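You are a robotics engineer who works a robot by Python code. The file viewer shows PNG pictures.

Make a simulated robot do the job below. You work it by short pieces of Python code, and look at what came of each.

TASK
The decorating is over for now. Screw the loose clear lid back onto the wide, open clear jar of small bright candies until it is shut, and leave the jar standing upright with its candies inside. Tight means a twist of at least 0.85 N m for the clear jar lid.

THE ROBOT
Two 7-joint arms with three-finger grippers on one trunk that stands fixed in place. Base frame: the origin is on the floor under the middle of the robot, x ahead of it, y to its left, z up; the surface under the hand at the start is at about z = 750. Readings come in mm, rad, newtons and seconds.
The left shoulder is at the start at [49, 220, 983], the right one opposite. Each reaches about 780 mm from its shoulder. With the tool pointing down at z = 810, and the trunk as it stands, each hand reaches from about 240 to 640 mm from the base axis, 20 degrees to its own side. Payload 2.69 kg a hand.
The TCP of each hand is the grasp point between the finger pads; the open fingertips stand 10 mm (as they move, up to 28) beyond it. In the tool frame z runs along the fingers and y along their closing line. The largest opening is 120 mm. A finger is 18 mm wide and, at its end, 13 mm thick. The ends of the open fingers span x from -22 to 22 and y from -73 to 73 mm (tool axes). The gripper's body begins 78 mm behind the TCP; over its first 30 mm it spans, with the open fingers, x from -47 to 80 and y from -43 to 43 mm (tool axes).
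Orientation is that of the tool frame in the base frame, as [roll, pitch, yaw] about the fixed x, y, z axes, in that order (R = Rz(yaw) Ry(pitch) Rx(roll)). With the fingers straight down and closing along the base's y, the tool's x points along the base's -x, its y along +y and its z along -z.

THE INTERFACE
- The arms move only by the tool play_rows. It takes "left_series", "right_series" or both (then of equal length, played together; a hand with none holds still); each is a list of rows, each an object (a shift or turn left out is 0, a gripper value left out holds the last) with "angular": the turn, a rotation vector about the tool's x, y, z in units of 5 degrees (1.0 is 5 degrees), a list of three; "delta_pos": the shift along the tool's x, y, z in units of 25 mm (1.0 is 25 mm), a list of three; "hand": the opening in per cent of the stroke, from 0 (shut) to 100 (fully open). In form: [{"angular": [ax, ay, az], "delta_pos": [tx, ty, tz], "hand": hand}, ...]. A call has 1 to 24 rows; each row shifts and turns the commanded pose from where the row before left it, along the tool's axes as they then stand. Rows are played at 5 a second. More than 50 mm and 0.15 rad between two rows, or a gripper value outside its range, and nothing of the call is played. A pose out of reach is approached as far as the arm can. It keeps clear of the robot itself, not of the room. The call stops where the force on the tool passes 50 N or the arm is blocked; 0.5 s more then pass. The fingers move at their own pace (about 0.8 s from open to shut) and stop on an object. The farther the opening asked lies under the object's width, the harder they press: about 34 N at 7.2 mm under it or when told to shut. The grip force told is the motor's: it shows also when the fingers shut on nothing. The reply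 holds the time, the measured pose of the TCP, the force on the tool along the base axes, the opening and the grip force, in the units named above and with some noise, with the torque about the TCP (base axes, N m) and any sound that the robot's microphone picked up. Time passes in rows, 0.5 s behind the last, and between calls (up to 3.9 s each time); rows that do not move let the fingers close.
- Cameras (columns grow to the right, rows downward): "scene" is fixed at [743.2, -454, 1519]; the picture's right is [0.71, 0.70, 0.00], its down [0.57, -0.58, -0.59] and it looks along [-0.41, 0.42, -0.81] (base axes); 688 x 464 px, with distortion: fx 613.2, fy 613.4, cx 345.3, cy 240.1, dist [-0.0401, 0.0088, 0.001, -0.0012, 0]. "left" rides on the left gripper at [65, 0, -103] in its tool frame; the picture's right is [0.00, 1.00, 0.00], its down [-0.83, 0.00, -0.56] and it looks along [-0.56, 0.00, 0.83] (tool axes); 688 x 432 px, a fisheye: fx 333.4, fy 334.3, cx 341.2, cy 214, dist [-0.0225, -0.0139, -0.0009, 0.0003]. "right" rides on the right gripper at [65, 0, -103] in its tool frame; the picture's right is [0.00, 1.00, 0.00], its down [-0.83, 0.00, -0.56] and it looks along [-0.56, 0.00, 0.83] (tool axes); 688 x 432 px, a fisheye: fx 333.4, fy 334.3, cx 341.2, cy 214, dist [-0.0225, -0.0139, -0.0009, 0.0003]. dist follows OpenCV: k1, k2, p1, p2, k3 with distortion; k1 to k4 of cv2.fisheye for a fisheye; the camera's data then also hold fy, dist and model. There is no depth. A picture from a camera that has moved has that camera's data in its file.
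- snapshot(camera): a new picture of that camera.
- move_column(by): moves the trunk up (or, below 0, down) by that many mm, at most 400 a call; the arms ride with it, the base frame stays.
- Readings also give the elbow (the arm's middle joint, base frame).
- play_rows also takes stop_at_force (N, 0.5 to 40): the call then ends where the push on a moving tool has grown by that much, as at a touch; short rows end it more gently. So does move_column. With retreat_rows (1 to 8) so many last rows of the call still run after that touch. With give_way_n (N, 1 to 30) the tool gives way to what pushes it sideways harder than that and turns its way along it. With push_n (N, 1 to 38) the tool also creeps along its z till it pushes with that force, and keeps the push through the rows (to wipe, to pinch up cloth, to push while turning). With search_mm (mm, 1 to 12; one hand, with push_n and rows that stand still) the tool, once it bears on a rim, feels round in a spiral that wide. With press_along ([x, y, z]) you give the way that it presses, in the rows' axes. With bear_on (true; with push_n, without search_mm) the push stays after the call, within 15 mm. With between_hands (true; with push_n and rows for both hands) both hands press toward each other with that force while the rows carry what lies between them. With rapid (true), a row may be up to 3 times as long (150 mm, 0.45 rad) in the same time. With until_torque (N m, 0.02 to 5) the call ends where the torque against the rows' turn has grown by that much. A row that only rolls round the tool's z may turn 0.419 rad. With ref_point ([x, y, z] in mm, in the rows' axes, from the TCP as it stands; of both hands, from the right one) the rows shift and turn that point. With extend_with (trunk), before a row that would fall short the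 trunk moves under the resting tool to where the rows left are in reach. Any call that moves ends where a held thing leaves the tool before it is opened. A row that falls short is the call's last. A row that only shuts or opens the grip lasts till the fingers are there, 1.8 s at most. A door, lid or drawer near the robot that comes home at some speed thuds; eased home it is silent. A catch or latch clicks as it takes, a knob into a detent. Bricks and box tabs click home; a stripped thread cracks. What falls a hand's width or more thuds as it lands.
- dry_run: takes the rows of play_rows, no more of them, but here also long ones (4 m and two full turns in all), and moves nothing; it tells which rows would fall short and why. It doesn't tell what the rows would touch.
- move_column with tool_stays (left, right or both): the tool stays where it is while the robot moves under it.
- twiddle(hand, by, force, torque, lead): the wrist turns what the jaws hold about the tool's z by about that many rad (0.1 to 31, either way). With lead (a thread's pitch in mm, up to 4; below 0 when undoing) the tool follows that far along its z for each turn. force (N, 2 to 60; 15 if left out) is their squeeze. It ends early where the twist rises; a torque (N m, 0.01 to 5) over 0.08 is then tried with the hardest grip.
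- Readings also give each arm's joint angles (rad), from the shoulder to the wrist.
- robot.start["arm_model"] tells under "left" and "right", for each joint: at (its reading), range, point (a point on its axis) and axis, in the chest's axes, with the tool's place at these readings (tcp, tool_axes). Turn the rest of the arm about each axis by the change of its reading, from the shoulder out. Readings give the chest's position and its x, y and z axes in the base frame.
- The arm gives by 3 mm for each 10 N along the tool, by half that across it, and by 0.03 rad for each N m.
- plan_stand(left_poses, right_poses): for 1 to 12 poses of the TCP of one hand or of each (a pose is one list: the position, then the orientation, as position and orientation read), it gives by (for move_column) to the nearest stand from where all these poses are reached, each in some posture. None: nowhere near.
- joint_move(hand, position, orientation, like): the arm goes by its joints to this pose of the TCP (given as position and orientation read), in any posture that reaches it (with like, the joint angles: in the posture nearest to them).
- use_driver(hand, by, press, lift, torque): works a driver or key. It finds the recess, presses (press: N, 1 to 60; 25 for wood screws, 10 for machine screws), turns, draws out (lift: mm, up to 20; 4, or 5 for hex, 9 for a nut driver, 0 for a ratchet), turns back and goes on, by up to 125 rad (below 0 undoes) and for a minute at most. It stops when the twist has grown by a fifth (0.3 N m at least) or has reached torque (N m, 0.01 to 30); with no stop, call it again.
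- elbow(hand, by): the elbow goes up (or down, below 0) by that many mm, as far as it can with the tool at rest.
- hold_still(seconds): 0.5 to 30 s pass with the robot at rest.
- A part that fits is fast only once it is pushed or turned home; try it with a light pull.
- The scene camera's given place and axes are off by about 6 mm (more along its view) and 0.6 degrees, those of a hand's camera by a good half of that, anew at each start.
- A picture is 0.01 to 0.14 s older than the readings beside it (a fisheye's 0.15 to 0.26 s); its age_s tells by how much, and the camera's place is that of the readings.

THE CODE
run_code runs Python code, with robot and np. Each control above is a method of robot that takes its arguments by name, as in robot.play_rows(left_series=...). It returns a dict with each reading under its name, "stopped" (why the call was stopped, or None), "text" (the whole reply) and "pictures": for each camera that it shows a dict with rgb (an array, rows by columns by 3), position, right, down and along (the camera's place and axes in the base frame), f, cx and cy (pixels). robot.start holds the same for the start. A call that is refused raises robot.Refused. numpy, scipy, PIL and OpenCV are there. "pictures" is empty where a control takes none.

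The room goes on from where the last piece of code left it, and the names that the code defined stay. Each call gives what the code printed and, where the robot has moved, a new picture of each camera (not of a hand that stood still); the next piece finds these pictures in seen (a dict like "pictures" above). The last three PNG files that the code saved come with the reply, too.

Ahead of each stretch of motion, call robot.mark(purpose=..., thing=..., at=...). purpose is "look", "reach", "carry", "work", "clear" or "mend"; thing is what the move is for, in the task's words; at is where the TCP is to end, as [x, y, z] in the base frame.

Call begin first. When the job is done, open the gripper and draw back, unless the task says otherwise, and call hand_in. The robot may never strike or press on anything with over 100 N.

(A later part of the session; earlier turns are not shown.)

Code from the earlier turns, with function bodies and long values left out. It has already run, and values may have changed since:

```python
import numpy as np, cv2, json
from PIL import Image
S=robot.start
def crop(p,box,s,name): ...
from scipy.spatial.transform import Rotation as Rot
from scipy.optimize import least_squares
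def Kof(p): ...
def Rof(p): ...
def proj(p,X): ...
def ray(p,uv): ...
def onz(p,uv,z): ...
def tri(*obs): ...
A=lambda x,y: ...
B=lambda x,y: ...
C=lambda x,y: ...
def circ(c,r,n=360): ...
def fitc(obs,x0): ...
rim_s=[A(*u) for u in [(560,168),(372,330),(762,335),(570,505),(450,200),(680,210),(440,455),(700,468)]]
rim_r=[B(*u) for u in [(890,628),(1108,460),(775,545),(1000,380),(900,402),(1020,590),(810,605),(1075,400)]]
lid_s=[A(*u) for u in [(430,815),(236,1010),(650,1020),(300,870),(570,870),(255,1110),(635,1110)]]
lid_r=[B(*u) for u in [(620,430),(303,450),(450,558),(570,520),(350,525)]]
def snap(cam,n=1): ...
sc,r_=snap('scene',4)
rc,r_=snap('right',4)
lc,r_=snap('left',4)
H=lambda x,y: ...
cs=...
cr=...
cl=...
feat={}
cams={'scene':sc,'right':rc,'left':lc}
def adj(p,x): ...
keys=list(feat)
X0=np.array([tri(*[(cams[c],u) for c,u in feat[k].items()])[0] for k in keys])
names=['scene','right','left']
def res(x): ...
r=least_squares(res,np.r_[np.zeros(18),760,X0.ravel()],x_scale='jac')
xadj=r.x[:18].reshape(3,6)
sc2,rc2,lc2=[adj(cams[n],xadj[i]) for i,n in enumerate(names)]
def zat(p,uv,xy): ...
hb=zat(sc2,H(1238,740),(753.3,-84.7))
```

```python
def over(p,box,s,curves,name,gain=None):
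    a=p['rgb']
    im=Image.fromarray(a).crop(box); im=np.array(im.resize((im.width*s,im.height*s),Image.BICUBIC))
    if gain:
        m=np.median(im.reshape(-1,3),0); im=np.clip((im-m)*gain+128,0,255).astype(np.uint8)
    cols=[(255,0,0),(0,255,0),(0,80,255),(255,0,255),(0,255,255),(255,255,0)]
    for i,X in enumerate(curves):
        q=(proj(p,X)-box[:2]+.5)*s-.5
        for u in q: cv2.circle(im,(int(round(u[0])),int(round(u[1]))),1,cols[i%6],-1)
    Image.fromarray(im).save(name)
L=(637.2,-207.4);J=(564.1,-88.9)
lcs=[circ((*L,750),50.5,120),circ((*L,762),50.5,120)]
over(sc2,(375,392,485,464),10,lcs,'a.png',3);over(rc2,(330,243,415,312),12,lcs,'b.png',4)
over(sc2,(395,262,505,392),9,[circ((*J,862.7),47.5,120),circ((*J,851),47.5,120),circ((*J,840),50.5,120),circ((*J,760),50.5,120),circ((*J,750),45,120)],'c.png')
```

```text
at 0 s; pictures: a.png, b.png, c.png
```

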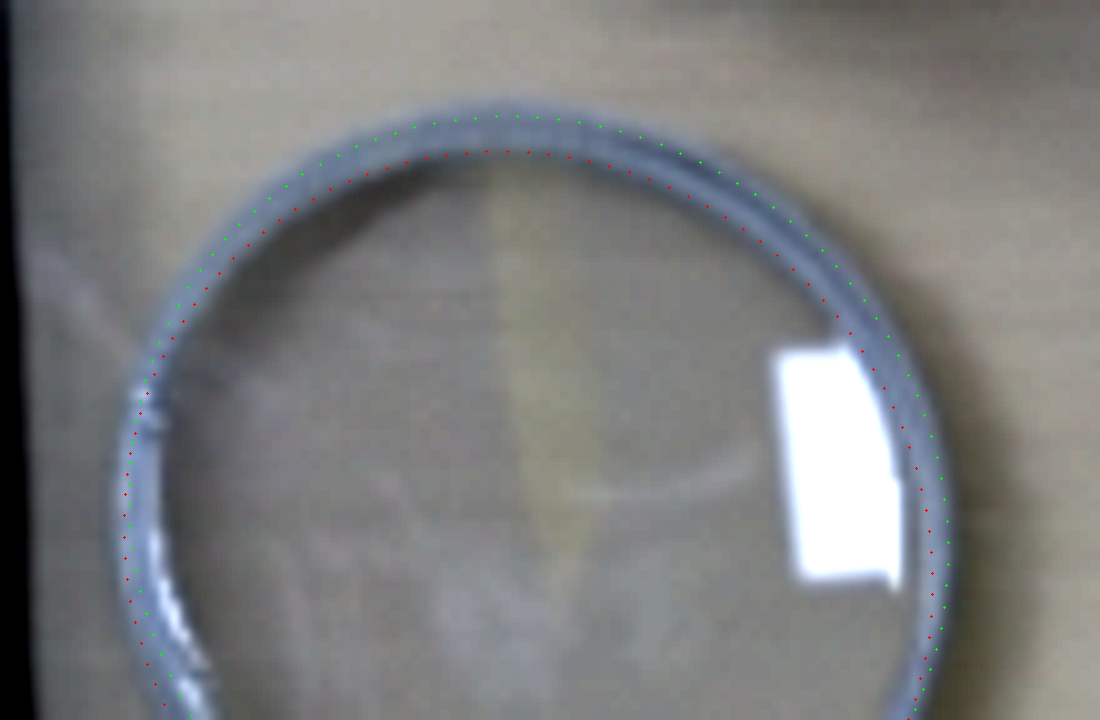

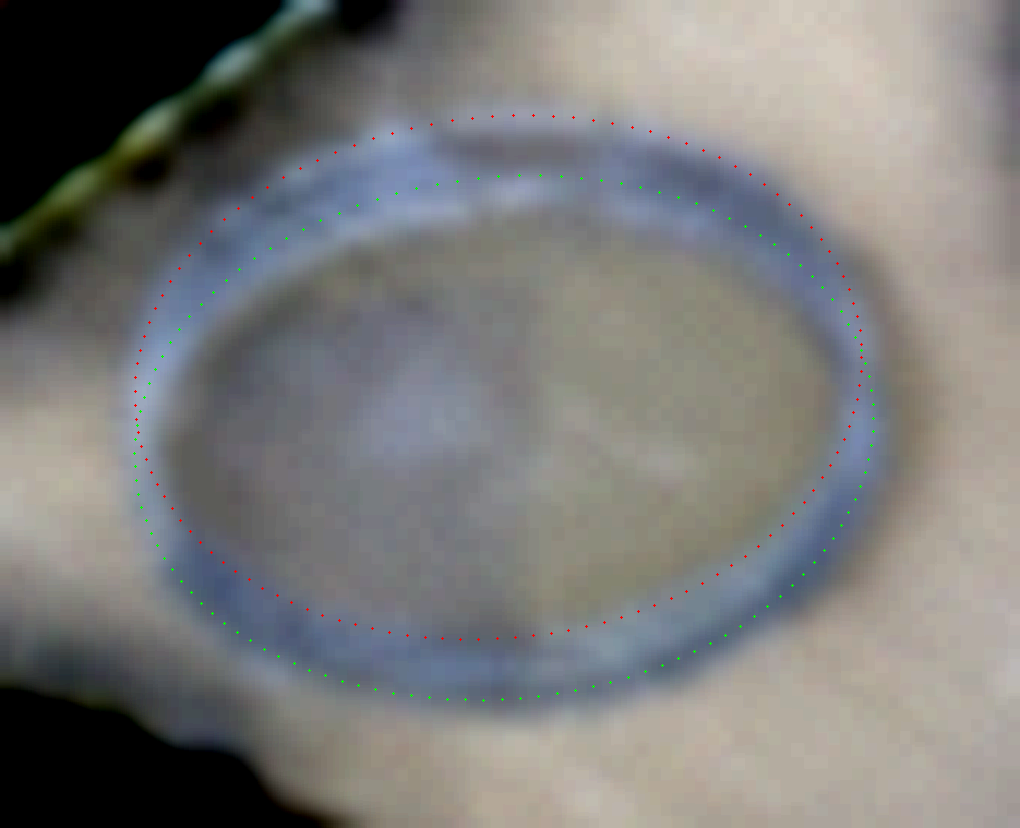

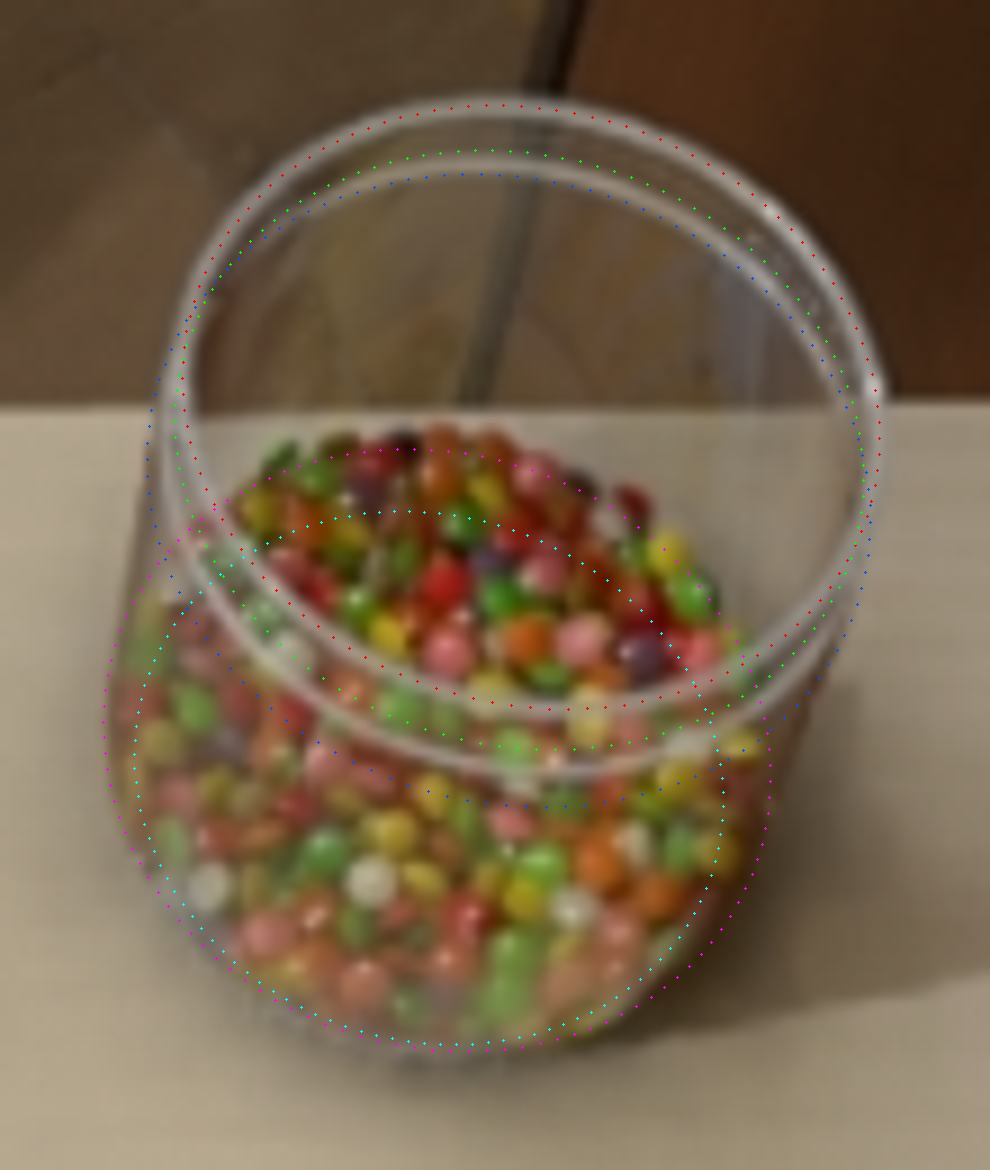

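```python
AM=S['arm_model']
def fk(side,q,cp,ca):
    m=AM[side];ca=np.array(ca).T;cp=np.array(cp)
    R=np.eye(3);t=np.zeros(3);pts=[];axs=[]
    for i in range(7):
        p=np.array(m['point'][i]);a=np.array(m['axis'][i]);a=a/np.linalg.norm(a)
        pts.append(R@p+t);axs.append(R@a)
        Ri=Rot.from_rotvec(a*(q[i]-m['at'][i])).as_matrix()
        t=R@(p-Ri@p)+t;R=R@Ri
    tcp=R@np.array(m['tcp'])+t;T=R@np.array(m['tool_axes']).T
    return cp+ca@tcp,ca@T,cp+np.array(pts)@ca.T,np.array(axs)@ca.T
for s in('left','right'):
    o=fk(s,S[s+'_joint angles'],S['chest position'],S['chest axes']);print(o[0],o[1],o[2],sep='\n')
def Rdown(camdeg):
    a=np.radians(camdeg);x=np.array([np.cos(a),np.sin(a),0]);z=np.array([0,0,-1.]);return np.c_[x,np.cross(z,x),z]
def Rside(az,pitch,up=True):
    a=np.radians(az);b=np.radians(pitch);z=np.array([np.cos(a)*np.cos(b),np.sin(a)*np.cos(b),-np.sin(b)])
    x=np.array([0,0,1.])-z*z[2];x/=np.linalg.norm(x)
    if not up:x=-x
    return np.c_[x,np.cross(z,x),z]
eul=lambda R:list(Rot.from_matrix(R).as_euler('xyz'))
pose=lambda p,R:[float(v) for v in list(p)+eul(R)]
for kw in [dict(right_poses=[pose((637,-207,769),Rdown(167))]),
           dict(right_poses=[pose((637,-207,769),Rdown(167)),pose((630,-200,890),Rdown(167)),pose((564,-89,895),Rdown(167)),pose((564,-89,868),Rdown(100)),pose((564,-89,868),Rdown(300))]),
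           dict(right_poses=[pose((564,-89,895),Rdown(167))]),
           dict(left_poses=[pose((564,-89,800),Rside(-40,0,True))]),
           dict(left_poses=[pose((564,-89,800),Rside(-40,10,False))])]:
    print(robot.plan_stand(**kw))
# finger geometry from the left camera, tool frame
Rl=Rot.from_euler('xyz',S['left_orientation']).as_matrix()
def ontool_y(p,uv,y,pos,R):
    v=ray(p,uv)@R;o=(p['position']-pos)@R;return o+v*((y-o[1])/v[:,1])[:,None]
print(ontool_y(lc2,[H(362,335),H(381,408),H(279,564),H(243,487)],-60,S['left_position'],Rl))
print(ontool_y(lc2,[H(997,275),H(979,354),H(1098,505),H(1133,407),H(970,393),H(951,463),H(1037,622)],60,S['left_position'],Rl))
print('ring',onz(sc2,[H(730,775),H(742,797),H(735,815)],765))
```

```text
[449.681 132.685 993.506]
[[-1.    -0.001 -0.001]
 [-0.001  1.     0.001]
 [ 0.001  0.001 -1.   ]]
[[  49.351  155.204  982.852]
 [  49.338  221.204  982.852]
 [  97.902  247.822 1050.481]
 [ 230.332  289.682 1202.338]
 [ 308.419  247.959 1221.396]
 [ 449.881  132.506 1213.821]
 [ 449.851  132.476 1158.843]]
[ 316.924 -252.819 1043.934]
[[-1.     0.001 -0.   ]
 [ 0.001  1.     0.001]
 [ 0.     0.001 -1.   ]]
[[  49.413 -153.196  982.852]
 [  49.426 -219.196  982.852]
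 [  79.455 -289.864 1024.559]
 [ 166.667 -438.278 1137.278]
 [ 223.987 -391.487 1189.361]
 [ 316.989 -253.003 1264.382]
 [ 316.938 -252.957 1209.314]]
code7:27: UserWarning: Gimbal lock detected. Setting third angle to zero since it is not possible to uniquely determine all angles.
  dict(left_poses=[pose((564,-89,800),Rside(-40,0,True))]),
{'stopped': None, 'text': 'by: None', 'by': None, 'pictures': {}}
{'stopped': None, 'text': 'by: None', 'by': None, 'pictures': {}}
{'stopped': None, 'text': 'by: None', 'by': None, 'pictures': {}}
{'stopped': None, 'text': 'by: 0.0', 'by': 0.0, 'pictures': {}}
{'stopped': None, 'text': 'by: 0.0', 'by': 0.0, 'pictures': {}}
[[ 14.037 -60.      1.384]
 [ -2.34  -60.      1.709]
 [ -0.669 -60.    -44.059]
 [ 13.945 -60.    -44.043]]
[[ 23.34   60.      8.32 ]
 [  5.87   60.      8.931]
 [  8.099  60.    -40.996]
 [ 24.273  60.    -40.185]
 [ -3.266  60.      8.827]
 [-21.619  60.      9.123]
 [-18.589  60.    -40.108]]
ring [[ 532.174 -210.88   765.   ]
 [ 547.968 -216.348  765.   ]
 [ 552.99  -228.208  765.   ]]
at 0 s; pictures: scene
```

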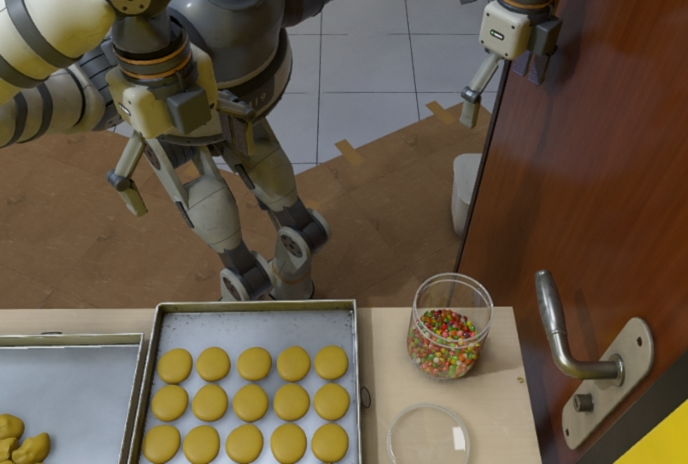

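```python
import warnings;warnings.filterwarnings('ignore')
def row(p0,R0,p1,R1,hand=None):
    d={'delta_pos':[float(v) for v in R0.T@(np.array(p1,float)-p0)/25],'angular':[float(v) for v in np.degrees(Rot.from_matrix(R0.T@R1).as_rotvec())/5]}
    if hand is not None:d['hand']=float(hand)
    return d
pR0=np.array(S['right_position']);RR0=Rot.from_euler('xyz',S['right_orientation']).as_matrix()
pL0=np.array(S['left_position']);RL0=Rl
for tgt in[(637,-207,769),(564,-89,868),(564,-89,890)]:
    o=robot.dry_run(right_series=[row(pR0,RR0,tgt,Rdown(170))]);print(tgt,{k:v for k,v in o.items()})
o=robot.dry_run(left_series=[row(pL0,RL0,(564,-89,868),Rdown(170))]);print('L',o['text'])
q=np.array(S['right_joint angles'])
for q4 in(0.035,0.1,0.2,0.3,0.4,0.5,0.7):
    q[3]=q4;o=fk('right',q,S['chest position'],S['chest axes']);print(q4,np.linalg.norm(o[2][5]-o[2][1]))
for z in(769,868,890):
    for x in(560,580,590,600,610,620,640):
        print(z,x,robot.plan_stand(right_poses=[pose((x,-207,z),Rdown(170))])['by'],end=' | ')
    print()
```

```text
(637, -207, 769) {'stopped': None, 'text': 'right hand would fall short: row 1 (row 1: the arm is stretched; short by 33.0 mm and 0.017 rad; no clear posture reaches the last pose from here; it does with the tool turned by [0.297, -0.436, 0.0] rad about the base axes; with extend_with the robot looks for a place from which the rows are in reach)', 'right hand would fall short': 'row 1 (row 1: the arm is stretched; short by 33.0 mm and 0.017 rad; no clear posture reaches the last pose from here; it does with the tool turned by [0.297, -0.436, 0.0] rad about the base axes; with extend_with the robot looks for a place from which the rows are in reach)', 'pictures': {}}
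(564, -89, 868) {'stopped': None, 'text': 'every row is in reach', 'every row is in reach': '', 'pictures': {}}
(564, -89, 890) {'stopped': None, 'text': 'every row is in reach', 'every row is in reach': '', 'pictures': {}}
L left hand would fall short: row 1 (row 1: the arm is stretched; short by 75.0 mm and 0.052 rad; no clear posture reaches the last pose from here; it does with the tool turned by [-0.087, -0.524, 0.0] rad about the base axes; with extend_with the robot looks for a place from which the rows are in reach)
0.035 560.9241314582157
0.1 562.15146870077
0.2 562.8819606780244
0.3 562.2077993645773
0.4 560.1306658199464
0.5 556.6557634034612
0.7 545.5509965041038
769 560 -100.0 | 769 580 -100.0 | 769 590 -100.0 | 769 600 None | 769 610 None | 769 620 None | 769 640 None | 
868 560 0.0 | 868 580 None | 868 590 None | 868 600 None | 868 610 None | 868 620 None | 868 640 None | 
890 560 0.0 | 890 580 None | 890 590 None | 890 600 None | 890 610 None | 890 620 None | 890 640 None |
at 0 s; pictures: scene
```

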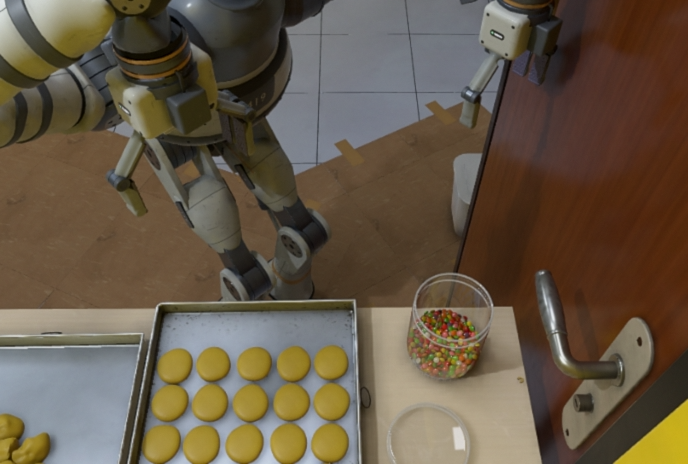

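```python
crop(sc,(440,0,600,140),7,'a.png');crop(lc,(450,110,688,400),4,'b.png');crop(rc,(590,220,688,370),8,'c.png')
print(ontool_y(lc2,[H(1197,418)],68,S['left_position'],Rl))
# free edge of the door: vertical line seen by three cameras
def line2d(p,uv):
    v=ray(p,uv);return [(p['position'][:2],u[:2]/np.linalg.norm(u[:2])) for u in v]
for nm,p,uv in(('s',sc2,[H(1022,125),H(975,320),H(925,520)]),('l',lc2,[H(1000,16),H(1150,32),H(1280,64)]),('r',rc2,[H(1100,162),H(1250,245),H(1370,328)])):
    print(nm,line2d(p,uv))
```

```text
[[ 26.18   68.    -45.664]]
s [(array([ 739.106, -453.11 ]), array([-0.446,  0.895])), (array([ 739.106, -453.11 ]), array([-0.444,  0.896])), (array([ 739.106, -453.11 ]), array([-0.442,  0.897]))]
l [(array([386.914, 131.267]), array([-0.18 ,  0.984])), (array([386.914, 131.267]), array([-0.177,  0.984])), (array([386.914, 131.267]), array([-0.173,  0.985]))]
r [(array([ 251.525, -257.236]), array([0.162, 0.987])), (array([ 251.525, -257.236]), array([0.168, 0.986])), (array([ 251.525, -257.236]), array([0.163, 0.987]))]
at 0 s; pictures: a.png, b.png, c.png
```

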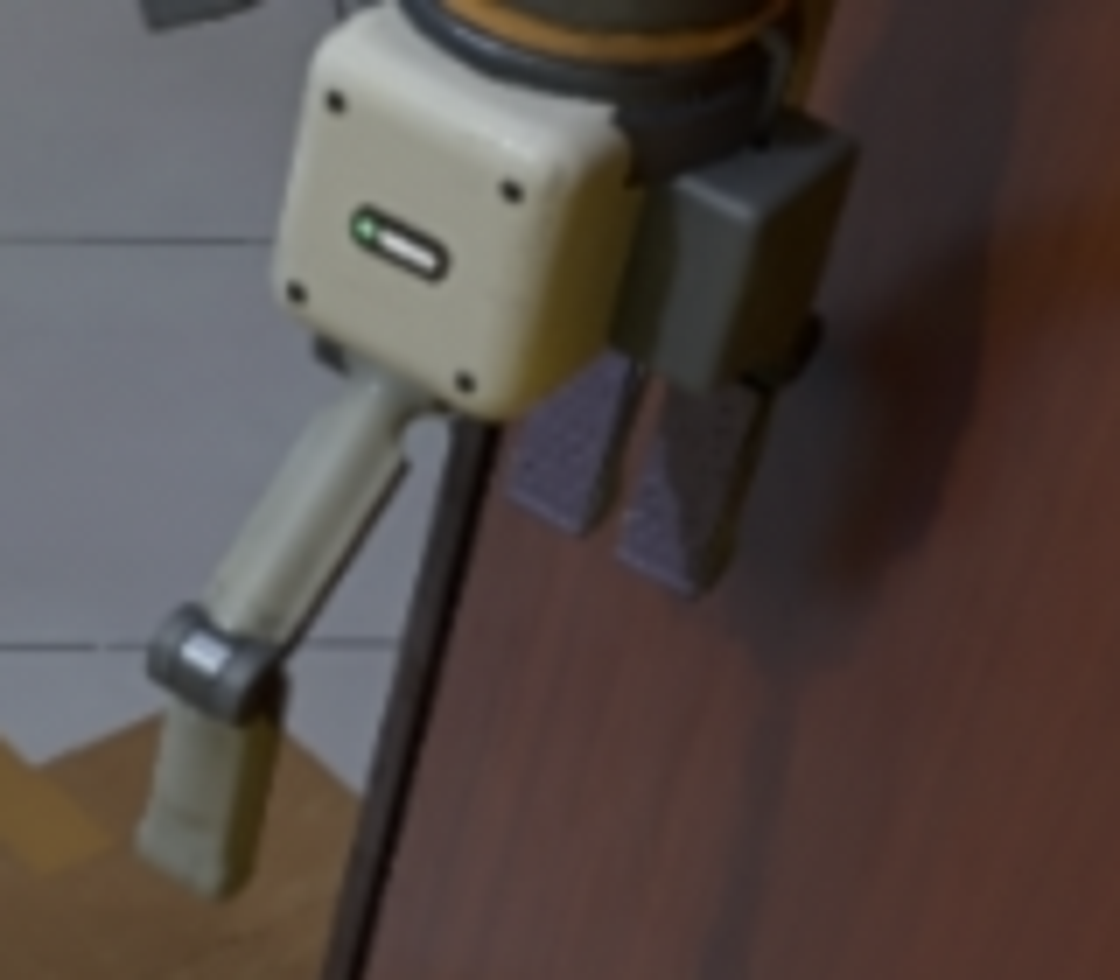

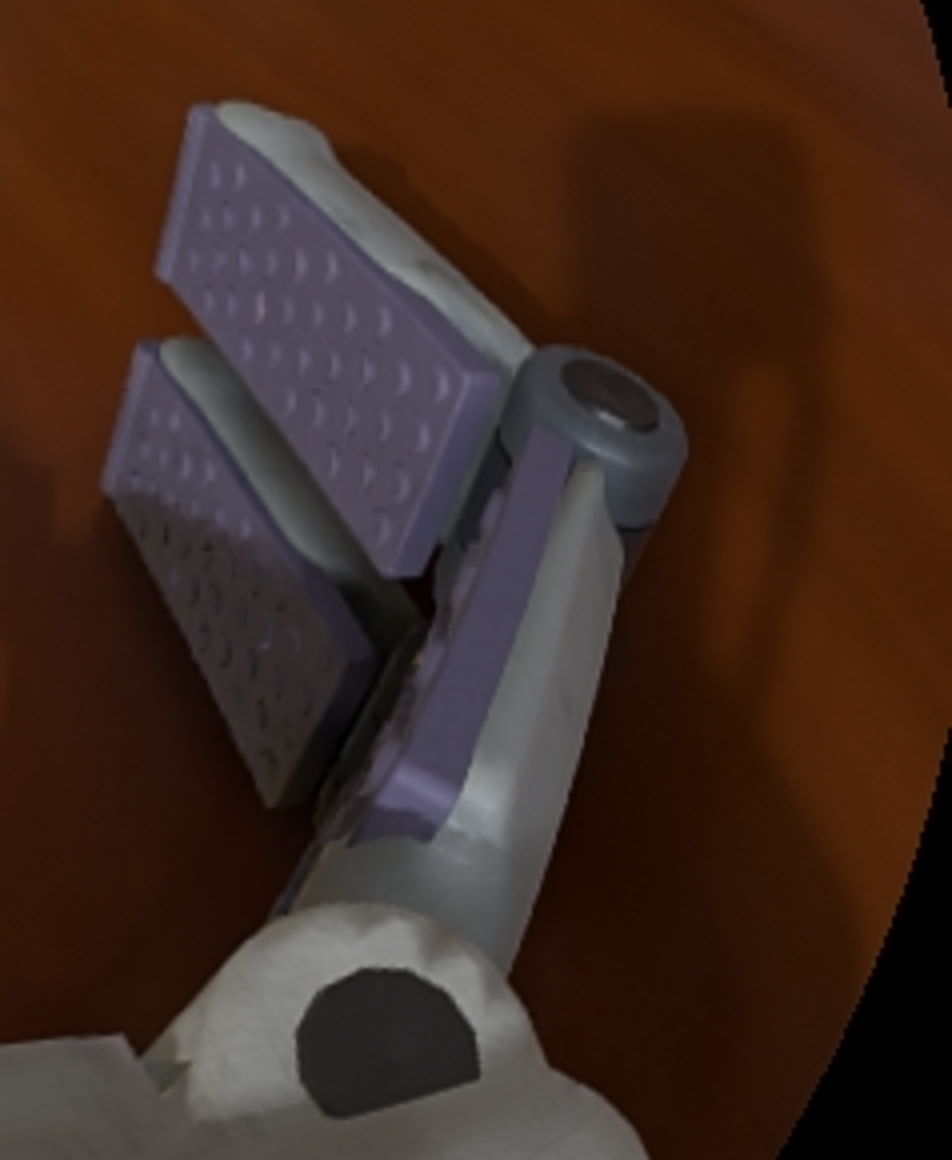

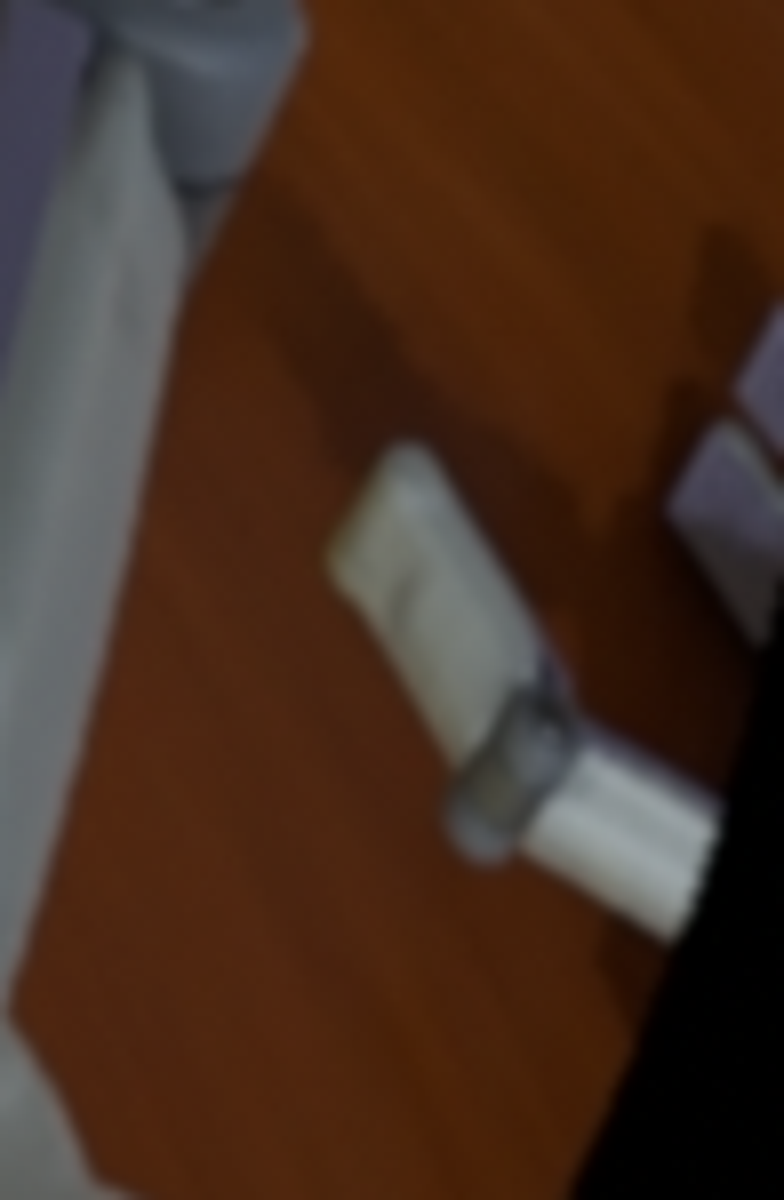

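```python
from scipy.spatial.transform import Slerp
CP,CA=S['chest position'],S['chest axes']
def ik(side,q,p,R,cp=CP,ca=CA,mid=0.0,it=30):
    q=np.array(q,float);rg=np.array(AM[side]['range'])
    for k in range(it):
        t,T,pts,ax=fk(side,q,cp,ca)
        e=np.r_[(np.array(p)-t)/1000,0.3*Rot.from_matrix(R@T.T).as_rotvec()]
        Jm=np.r_[np.cross(ax,t-pts).T/1000,0.3*ax.T]
        Ji=Jm.T@np.linalg.inv(Jm@Jm.T+1e-5*np.eye(6))
        dq=Ji@e
        if k<3: dq+=(np.eye(7)-Ji@Jm)@(mid*(rg.mean(1)-q))
        dq*=min(1,0.2/max(1e-9,abs(dq).max()))
        q=np.clip(q+dq,rg[:,0],rg[:,1])
    t,T,pts,ax=fk(side,q,cp,ca)
    return q,np.linalg.norm(t-p),pts
def bez(P,s):
    P=[np.array(p,float) for p in P]
    while len(P)>1:P=[a*(1-s)+b*s for a,b in zip(P[:-1],P[1:])]
    return P[0]
def slerp(R0,R1,s): return R0@Rot.from_rotvec(s*Rot.from_matrix(R0.T@R1).as_rotvec()).as_matrix()
def ease(n,a=0.2):
    t=(np.arange(n)+.5)/n;v=np.minimum(1,np.minimum(t,1-t)/a);return np.cumsum(v)/v.sum()
door=lambda X:(683-np.atleast_2d(X)[:,0]-np.atleast_2d(X)[:,1])/2**.5
GP=np.array([[x,y,z] for x in(-22,22) for y in(-76,76) for z in(10,-50)]+[[x,y,z] for x in(-47,80) for y in(-43,43) for z in(-78,-140)],float)
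Jc=np.array([564.1,-88.9,0])
RLg=Rside(-42,5,False);pLg=np.array([564.1,-88.9,790.])-3*RLg[:,2]
pLpre=pLg-85*RLg[:,2]
print(np.degrees(Rot.from_matrix(RL0.T@RLg).magnitude()),pLpre)
pathL=[(bez([pL0,pL0+[-35,-55,-60],pLpre-50*RLg[:,2]+[0,0,25],pLpre],s),slerp(RL0,RLg,s)) for s in ease(18)]
for mid in(0,0.03):
    q=S['left_joint angles']
    for p,R in pathL+[(pLg-40*RLg[:,2],RLg),(pLg,RLg)]:
        q,e,pts=ik('left',q,p,R,mid=mid)
        print(p.round(),q.round(2),round(e,1),'elb',pts[3].round(),'door',door(pts[3:6]).round(),door(p+GP@R.T).min().round())
    print()
def Rlean(camdeg,lean):
    R=Rdown(camdeg);return R@Rot.from_rotvec([0,-np.radians(lean),0]).as_matrix()
print(Rlean(170,12))
q=S['right_joint angles']
RRg=Rlean(170,12);pRg=np.array([637,-207,770.])
for s in ease(18):
    p=bez([pR0,pR0+[100,10,-40],pRg-120*RRg[:,2],pRg],s);R=slerp(RR0,RRg,min(1,s*1.3))
    q,e,pts=ik('right',q,p,R,mid=0.02);print(p.round(),q.round(2),round(e,1),pts[3].round(),np.linalg.norm(pts[5]-pts[1]).round())
```

```text
93.13072539483788 [498.952 -30.241 797.67 ]
[449. 130. 992.] [ 2.97  0.31  0.84  1.39 -0.65 -1.51  0.69] 0.0 elb [ 229.  291. 1203.] door [115.  91.  75.] 4.0
[446. 125. 987.] [ 2.97  0.35  0.89  1.46 -0.7  -1.45  0.74] 0.3 elb [ 226.  302. 1202.] door [110.  89.  84.] 9.0
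[442. 117. 977.] [ 2.97  0.41  0.94  1.58 -0.78 -1.37  0.8 ] 0.2 elb [ 223.  316. 1199.] door [102.  88.  98.] 16.0
[439. 105. 963.] [ 2.97  0.47  0.97  1.73 -0.88 -1.23  0.88] 0.1 elb [ 219.  331. 1195.] door [ 94.  88. 117.] 25.0
[437.  93. 948.] [ 2.97  0.5   0.98  1.87 -1.   -1.09  0.96] 0.0 elb [ 216.  341. 1191.] door [ 89.  90. 133.] 33.0
[438.  80. 932.] [ 2.97  0.52  0.97  1.99 -1.15 -0.95  1.07] 0.0 elb [ 215.  346. 1189.] door [ 86.  93. 147.] 41.0
[440.  67. 916.] [ 2.97  0.52  0.93  2.09 -1.33 -0.8   1.2 ] 0.0 elb [ 216.  345. 1189.] door [ 86.  97. 159.] 47.0
[443.  55. 900.] [ 2.97  0.49  0.86  2.18 -1.59 -0.67  1.41] 0.0 elb [ 219.  338. 1191.] door [ 89. 103. 169.] 53.0
[447.  42. 884.] [ 2.92  0.47  0.83  2.25 -1.96 -0.62  1.69] 0.0 elb [ 231.  334. 1183.] door [ 84. 102. 176.] 58.0
[453.  30. 869.] [ 2.78  0.49  0.87  2.29 -2.3  -0.7   1.89] 0.0 elb [ 254.  339. 1156.] door [ 64.  90. 181.] 62.0
[459.  19. 854.] [ 2.63  0.51  0.9   2.31 -2.59 -0.8   1.99] 0.0 elb [ 275.  344. 1123.] door [ 46.  78. 183.] 65.0
[466.   8. 840.] [ 2.49  0.52  0.92  2.3  -2.84 -0.87  2.04] 0.0 elb [ 292.  346. 1089.] door [ 32.  68. 184.] 68.0
[474.  -3. 827.] [ 2.03  0.66  1.29  2.27 -2.86 -0.97  1.66] 18.6 elb [296. 378. 978.] door [  6.  49. 183.] 71.0
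[481. -12. 816.] [ 1.46  0.67  1.78  2.22 -2.86 -0.93  1.21] 34.7 elb [262. 380. 860.] door [ 29.  65. 180.] 72.0
[489. -21. 807.] [ 0.87  0.4   2.38  2.14 -2.86 -0.8   0.46] 12.9 elb [181. 317. 740.] door [131. 134. 173.] 74.0
[495. -26. 801.] [ 0.75  0.31  2.49  2.07 -2.86 -0.68  0.21] 0.5 elb [158. 292. 721.] door [165. 157. 168.] 75.0
[498. -29. 799.] [ 0.75  0.31  2.47  2.03 -2.86 -0.58  0.19] 0.0 elb [157. 295. 721.] door [163. 155. 164.] 75.0
[499. -30. 798.] [ 0.75  0.32  2.47  2.02 -2.85 -0.55  0.18] 0.0 elb [157. 296. 721.] door [163. 154. 163.] 75.0
[532. -60. 794.] [ 0.86  0.21  2.43  1.83 -2.86 -0.51  0.16] 0.0 elb [185. 265. 728.] door [164. 155. 161.] 73.0
[562. -87. 790.] [ 0.95  0.13  2.41  1.65 -2.85 -0.45  0.15] 0.0 elb [209. 239. 738.] door [166. 156. 159.] 71.0

[449. 130. 992.] [ 2.97  0.31  0.84  1.39 -0.65 -1.51  0.69] 0.4 elb [ 229.  291. 1203.] door [116.  91.  75.] 4.0
[446. 125. 987.] [ 2.97  0.35  0.88  1.46 -0.7  -1.45  0.73] 0.5 elb [ 226.  301. 1202.] door [110.  89.  84.] 9.0
[442. 117. 977.] [ 2.97  0.41  0.93  1.58 -0.78 -1.36  0.8 ] 0.3 elb [ 223.  316. 1199.] door [102.  88.  98.] 16.0
[439. 105. 963.] [ 2.97  0.47  0.97  1.73 -0.88 -1.23  0.88] 0.2 elb [ 219.  331. 1195.] door [ 94.  88. 117.] 25.0
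[437.  93. 948.] [ 2.97  0.5   0.98  1.87 -1.   -1.09  0.96] 0.1 elb [ 216.  341. 1191.] door [ 89.  90. 133.] 33.0
[438.  80. 932.] [ 2.97  0.52  0.97  1.99 -1.15 -0.95  1.07] 0.0 elb [ 215.  346. 1189.] door [ 86.  93. 147.] 41.0
[440.  67. 916.] [ 2.97  0.52  0.93  2.09 -1.33 -0.8   1.2 ] 0.0 elb [ 216.  345. 1189.] door [ 86.  97. 159.] 47.0
[443.  55. 900.] [ 2.97  0.49  0.86  2.18 -1.59 -0.67  1.41] 0.0 elb [ 219.  338. 1191.] door [ 89. 103. 169.] 53.0
[447.  42. 884.] [ 2.89  0.49  0.86  2.25 -1.96 -0.65  1.68] 0.0 elb [ 234.  338. 1177.] door [ 78.  98. 176.] 58.0
[453.  30. 869.] [ 2.72  0.53  0.94  2.29 -2.28 -0.76  1.81] 0.0 elb [ 260.  350. 1140.] door [ 52.  81. 181.] 62.0
[459.  19. 854.] [ 2.52  0.58  1.03  2.31 -2.54 -0.87  1.84] 0.0 elb [ 281.  360. 1095.] door [ 29.  66. 183.] 65.0
[466.   8. 840.] [ 2.32  0.61  1.11  2.3  -2.77 -0.94  1.82] 0.0 elb [ 295.  367. 1047.] door [ 15.  56. 184.] 68.0
[474.  -3. 827.] [ 1.92  0.68  1.4   2.27 -2.86 -0.98  1.55] 14.0 elb [292. 383. 955.] door [  6.  49. 182.] 71.0
[481. -12. 816.] [ 1.35  0.64  1.91  2.22 -2.86 -0.93  1.09] 28.8 elb [251. 375. 837.] door [ 41.  72. 179.] 72.0
[489. -21. 807.] [ 0.83  0.37  2.42  2.14 -2.86 -0.81  0.4 ] 9.6 elb [175. 309. 734.] door [141. 141. 173.] 74.0
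[495. -26. 801.] [ 0.75  0.3   2.49  2.07 -2.86 -0.68  0.21] 0.4 elb [158. 292. 720.] door [165. 157. 168.] 75.0
[498. -29. 799.] [ 0.75  0.32  2.47  2.03 -2.86 -0.58  0.19] 0.0 elb [157. 295. 721.] door [163. 155. 164.] 75.0
[499. -30. 798.] [ 0.75  0.32  2.47  2.02 -2.85 -0.55  0.18] 0.0 elb [157. 295. 721.] door [163. 154. 163.] 75.0
[532. -60. 794.] [ 0.85  0.21  2.44  1.83 -2.85 -0.51  0.16] 0.0 elb [185. 265. 727.] door [165. 155. 161.] 73.0
[562. -87. 790.] [ 0.94  0.12  2.41  1.65 -2.85 -0.46  0.14] 0.0 elb [208. 238. 738.] door [167. 156. 159.] 71.0

[[-0.963  0.174  0.205]
 [ 0.17   0.985 -0.036]
 [-0.208  0.    -0.978]]
[ 320. -254. 1043.] [ 2.97  0.94  1.37  1.81 -0.87 -1.98  0.97] 0.0 [ 166. -438. 1138.] 390.0
[ 329. -253. 1039.] [ 2.97  0.93  1.35  1.8  -0.89 -1.96  0.95] 0.0 [ 168. -436. 1139.] 393.0
[ 345. -251. 1032.] [ 2.96  0.91  1.3   1.78 -0.92 -1.91  0.93] 0.0 [ 172. -432. 1142.] 397.0
[ 369. -247. 1020.] [ 2.94  0.87  1.25  1.74 -0.96 -1.85  0.9 ] 0.0 [ 181. -425. 1144.] 404.0
[ 395. -243. 1007.] [ 2.92  0.83  1.19  1.7  -1.   -1.78  0.87] 0.0 [ 191. -416. 1146.] 413.0
[ 422. -239.  991.] [ 2.89  0.78  1.14  1.65 -1.03 -1.7   0.84] 0.0 [ 203. -406. 1148.] 423.0
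[ 450. -235.  974.] [ 2.85  0.72  1.08  1.58 -1.05 -1.62  0.82] 0.0 [ 217. -393. 1148.] 434.0
[ 478. -230.  956.] [ 2.81  0.66  1.03  1.51 -1.06 -1.54  0.79] 0.0 [ 231. -380. 1147.] 446.0
[ 505. -225.  936.] [ 2.76  0.6   0.98  1.44 -1.06 -1.46  0.77] 0.0 [ 247. -364. 1143.] 459.0
[ 531. -221.  915.] [ 2.7   0.53  0.93  1.35 -1.06 -1.38  0.74] 0.0 [ 262. -348. 1137.] 473.0
[ 556. -217.  893.] [ 2.65  0.47  0.88  1.26 -1.04 -1.31  0.72] 0.0 [ 277. -331. 1128.] 486.0
[ 578. -213.  871.] [ 2.59  0.41  0.84  1.17 -1.02 -1.24  0.69] 0.0 [ 291. -315. 1117.] 498.0
[ 598. -210.  848.] [ 2.52  0.35  0.79  1.08 -0.99 -1.19  0.67] 0.0 [ 304. -300. 1103.] 510.0
[ 614. -208.  824.] [ 2.45  0.29  0.76  0.96 -0.95 -1.16  0.61] 0.0 [ 316. -284. 1084.] 523.0
[ 627. -207.  800.] [ 2.37  0.24  0.73  0.85 -0.9  -1.13  0.56] 0.0 [ 326. -270. 1065.] 534.0
[ 633. -207.  784.] [ 2.33  0.21  0.69  0.78 -0.86 -1.11  0.52] 0.0 [ 331. -261. 1052.] 539.0
[ 636. -207.  773.] [ 2.31  0.19  0.66  0.75 -0.82 -1.1   0.5 ] 0.0 [ 333. -256. 1045.] 542.0
[ 637. -207.  770.] [ 2.3   0.17  0.62  0.74 -0.78 -1.08  0.49] 0.0 [ 334. -253. 1044.] 543.0
at 0 s; pictures: none, as the robot has not moved
```

```python
def ik_fix(side,q0,p,R,j,val):
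    idx=[i for i in range(7) if i!=j]
    def f(x):
        q=np.zeros(7);q[idx]=x;q[j]=val;t,T,_,_=fk(side,q,CP,CA)
        return np.r_[(t-p)/300,Rot.from_matrix(R@T.T).as_rotvec()]
    r=least_squares(f,np.array(q0,float)[idx]);q=np.zeros(7);q[idx]=r.x;q[j]=val
    return q,r.cost,fk(side,q,CP,CA)[2]
for nm,p in(('pre',pLpre),('grasp',pLg)):
    q=[2.6,0.1,0.6,2.1,-0.3,0.9,-0.8]
    for q3 in(0,0.2,0.4,0.6,0.8,1.0,1.3):
        q,c,pts=ik_fix('left',q,p,RLg,2,q3);print(nm,q.round(2),round(c,6),pts[3].round(),door(pts[3:6]).round())
qs=np.array(S['left_joint angles'])
for q3 in(0.4,0.6):
    qe,c,pts=ik_fix('left',[2.6,0.1,0.6,2.1,-0.3,0.9,-0.8],pLpre,RLg,2,q3)
    for s in np.linspace(0,1,15):
        t,T,pts,_=fk('left',qs+(qe-qs)*s,CP,CA);G=t+GP@T.T
        print(round(s,2),t.round(),T[:,2].round(2),door(pts[3:6]).round(),door(G).min().round(),'jar',(np.linalg.norm(G[:,:2]-J,axis=1).min()-50).round(),G[:,2].min().round())
def ontool_ax(p,uv,ax,val,pos,R):
    v=ray(p,uv)@R;o=(p['position']-pos)@R;return o+v*((val-o[ax])/v[:,ax])[:,None]
D=lambda x,y:np.array([440+(x+.5)/7-.5,(y+.5)/7-.5])
print(ontool_ax(sc2,[D(752,222),D(858,140),D(710,392)],0,-47,pL0,RL0))
print(ontool_ax(sc2,[D(335,102),D(512,190),D(296,293),D(465,384),D(490,420),D(272,280)],1,-43,pL0,RL0))
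print(ontool_ax(sc2,[D(508,497),D(578,535),D(617,556),D(693,598)],1,60,pL0,RL0))
print(ontool_ax(sc2,[D(138,850),D(215,898)],1,-73,pL0,RL0))
```

```text
pre [ 2.51 -0.55  0.    2.02 -0.26  1.55  0.24] 0.0 [ 281.   70. 1077.] [235. 206. 163.]
pre [ 2.48 -0.25  0.2   2.02 -0.41  1.45 -0.06] 0.0 [ 312.  143. 1085.] [161. 153. 163.]
pre [ 2.39  0.03  0.4   2.02 -0.53  1.3  -0.34] 0.0 [ 330.  218. 1067.] [ 96. 106. 163.]
pre [ 2.27  0.25  0.6   2.02 -0.61  1.16 -0.59] 0.0 [ 332.  278. 1033.] [ 52.  74. 163.]
pre [ 2.13  0.42  0.8   2.02 -0.64  1.02 -0.8 ] 0.0 [324. 320. 994.] [ 27.  56. 163.]
pre [ 1.97  0.53  1.    2.02 -0.64  0.91 -0.98] 0.0 [312. 347. 956.] [ 17.  49. 163.]
pre [ 1.72  0.62  1.3   2.02 -0.59  0.76 -1.26] 0.0 [289. 369. 902.] [ 18.  50. 163.]
grasp [ 2.42 -0.57  0.    1.65 -0.23  1.26  0.27] 0.0 [ 285.   64. 1055.] [236. 208. 159.]
grasp [ 2.4  -0.36  0.2   1.65 -0.34  1.2   0.04] 0.0 [ 310.  113. 1059.] [184. 169. 159.]
grasp [ 2.33 -0.16  0.4   1.65 -0.45  1.11 -0.19] 0.0 [ 329.  165. 1048.] [134. 131. 159.]
grasp [ 2.24  0.02  0.6   1.65 -0.53  1.01 -0.41] 0.0 [ 339.  212. 1025.] [ 93. 101. 159.]
grasp [ 2.11  0.17  0.8   1.65 -0.58  0.9  -0.62] 0.0 [340. 250. 993.] [ 66.  80. 159.]
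grasp [ 1.98  0.27  1.    1.65 -0.6   0.8  -0.83] 0.0 [336. 277. 958.] [ 50.  69. 159.]
grasp [ 1.76  0.37  1.3   1.65 -0.58  0.66 -1.14] 0.0 [320. 300. 905.] [ 44.  64. 159.]
0.0 [450. 133. 994.] [-0.  0. -1.] [115.  90.  71.] 2.0 jar 122.0 983.0
0.07 [472. 107. 961.] [ 0.07 -0.08 -0.99] [112.  87.  72.] 1.0 jar 90.0 944.0
0.14 [492.  81. 931.] [ 0.14 -0.16 -0.98] [109.  86.  74.] 2.0 jar 61.0 908.0
0.21 [507.  57. 904.] [ 0.2  -0.24 -0.95] [106.  84.  77.] 6.0 jar 36.0 875.0
0.29 [519.  34. 879.] [ 0.26 -0.33 -0.91] [103.  84.  81.] 12.0 jar 16.0 845.0
0.36 [528.  13. 858.] [ 0.31 -0.41 -0.86] [101.  83.  86.] 19.0 jar 3.0 820.0
0.43 [534.  -6. 839.] [ 0.37 -0.48 -0.8 ] [99. 84. 92.] 27.0 jar -2.0 799.0
0.5 [537. -22. 824.] [ 0.42 -0.54 -0.73] [97. 85. 99.] 35.0 jar 0.0 783.0
0.57 [537. -34. 812.] [ 0.47 -0.6  -0.65] [ 96.  86. 106.] 44.0 jar 6.0 770.0
0.64 [536. -43. 803.] [ 0.51 -0.64 -0.56] [ 95.  88. 114.] 51.0 jar 14.0 762.0
0.71 [532. -48. 796.] [ 0.56 -0.68 -0.47] [ 94.  91. 123.] 59.0 jar 23.0 756.0
0.79 [526. -50. 793.] [ 0.61 -0.7  -0.38] [ 94.  94. 133.] 65.0 jar 31.0 743.0
0.86 [519. -47. 792.] [ 0.66 -0.7  -0.28] [ 94.  98. 143.] 70.0 jar 38.0 734.0
0.93 [510. -41. 794.] [ 0.7  -0.69 -0.18] [ 95. 101. 153.] 74.0 jar 44.0 727.0
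1.0 [499. -30. 798.] [ 0.74 -0.67 -0.09] [ 96. 106. 163.] 75.0 jar 57.0 725.0
0.0 [450. 133. 994.] [-0.  0. -1.] [115.  90.  71.] 2.0 jar 122.0 983.0
0.07 [471. 108. 962.] [ 0.06 -0.09 -0.99] [108.  83.  69.] -1.0 jar 92.0 944.0
0.14 [489.  84. 932.] [ 0.12 -0.18 -0.98] [101.  78.  68.] 0.0 jar 66.0 907.0
0.21 [503.  60. 905.] [ 0.17 -0.27 -0.95] [95. 73. 69.] 4.0 jar 44.0 874.0
0.29 [514.  36. 881.] [ 0.22 -0.37 -0.9 ] [89. 69. 71.] 10.0 jar 26.0 845.0
0.36 [522.  15. 861.] [ 0.27 -0.45 -0.85] [83. 66. 75.] 19.0 jar 16.0 821.0
0.43 [527.  -4. 843.] [ 0.32 -0.53 -0.79] [78. 64. 80.] 28.0 jar 12.0 801.0
0.5 [529. -21. 829.] [ 0.36 -0.6  -0.71] [73. 63. 86.] 37.0 jar 14.0 786.0
0.57 [529. -34. 818.] [ 0.41 -0.66 -0.63] [68. 62. 94.] 47.0 jar 20.0 775.0
0.64 [528. -44. 809.] [ 0.46 -0.7  -0.54] [ 64.  62. 104.] 55.0 jar 27.0 768.0
0.71 [525. -50. 803.] [ 0.51 -0.73 -0.45] [ 61.  63. 114.] 62.0 jar 31.0 760.0
0.79 [520. -52. 800.] [ 0.57 -0.74 -0.35] [ 58.  65. 125.] 68.0 jar 29.0 747.0
0.86 [514. -49. 798.] [ 0.63 -0.74 -0.26] [ 55.  67. 137.] 73.0 jar 32.0 737.0
0.93 [507. -42. 797.] [ 0.68 -0.71 -0.17] [ 53.  70. 150.] 76.0 jar 41.0 730.0
1.0 [499. -30. 798.] [ 0.74 -0.67 -0.09] [ 52.  74. 163.] 75.0 jar 57.0 725.0
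[[ -47.     -33.63  -134.701]
 [ -47.      -3.841 -134.901]
 [ -47.     -30.54  -101.825]]
[[  22.833  -43.    -127.173]
 [ -11.178  -43.    -127.452]
 [  22.909  -43.     -91.183]
 [ -11.216  -43.     -91.016]
 [ -17.134  -43.     -87.088]
 [  27.868  -43.     -91.225]]
[[ 26.609  60.     10.18 ]
 [ 10.168  60.     10.141]
 [  1.131  60.     10.079]
 [-16.319  60.     10.172]]
[[ 14.715 -73.      7.698]
 [ -2.709 -73.      7.891]]
at 0 s; pictures: none, as the robot has not moved
```

```python
def box(x0,x1,y0,y1,z0,z1,n=12):
    P=[];t=np.linspace(0,1,n)
    for a in(0,1):
        for b in(0,1):
            P+=[(x0+(x1-x0)*s,(y0,y1)[a],(z0,z1)[b]) for s in t]+[((x0,x1)[a],y0+(y1-y0)*s,(z0,z1)[b]) for s in t]+[((x0,x1)[a],(y0,y1)[b],z0+(z1-z0)*s) for s in t]
    return np.array(P,float)
tips=np.array([[22,60,10],[4,60,10],[-4,60,10],[-22,60,10],[9,-60,10],[-9,-60,10],[9,-73,10],[-9,-73,10]],float)
cb=box(50,80,-15,15,-118,-88)
over(sc2,(70,0,290,230),5,[pR0+tips@RR0.T,pR0+cb@RR0.T],'a.png')
over(sc2,(420,0,580,140),7,[pL0+tips@RL0.T,pL0+cb@RL0.T],'b.png')
crop(sc,(95,80,265,225),7,'c.png')
```

```text
at 0 s; pictures: a.png, b.png, c.png
```

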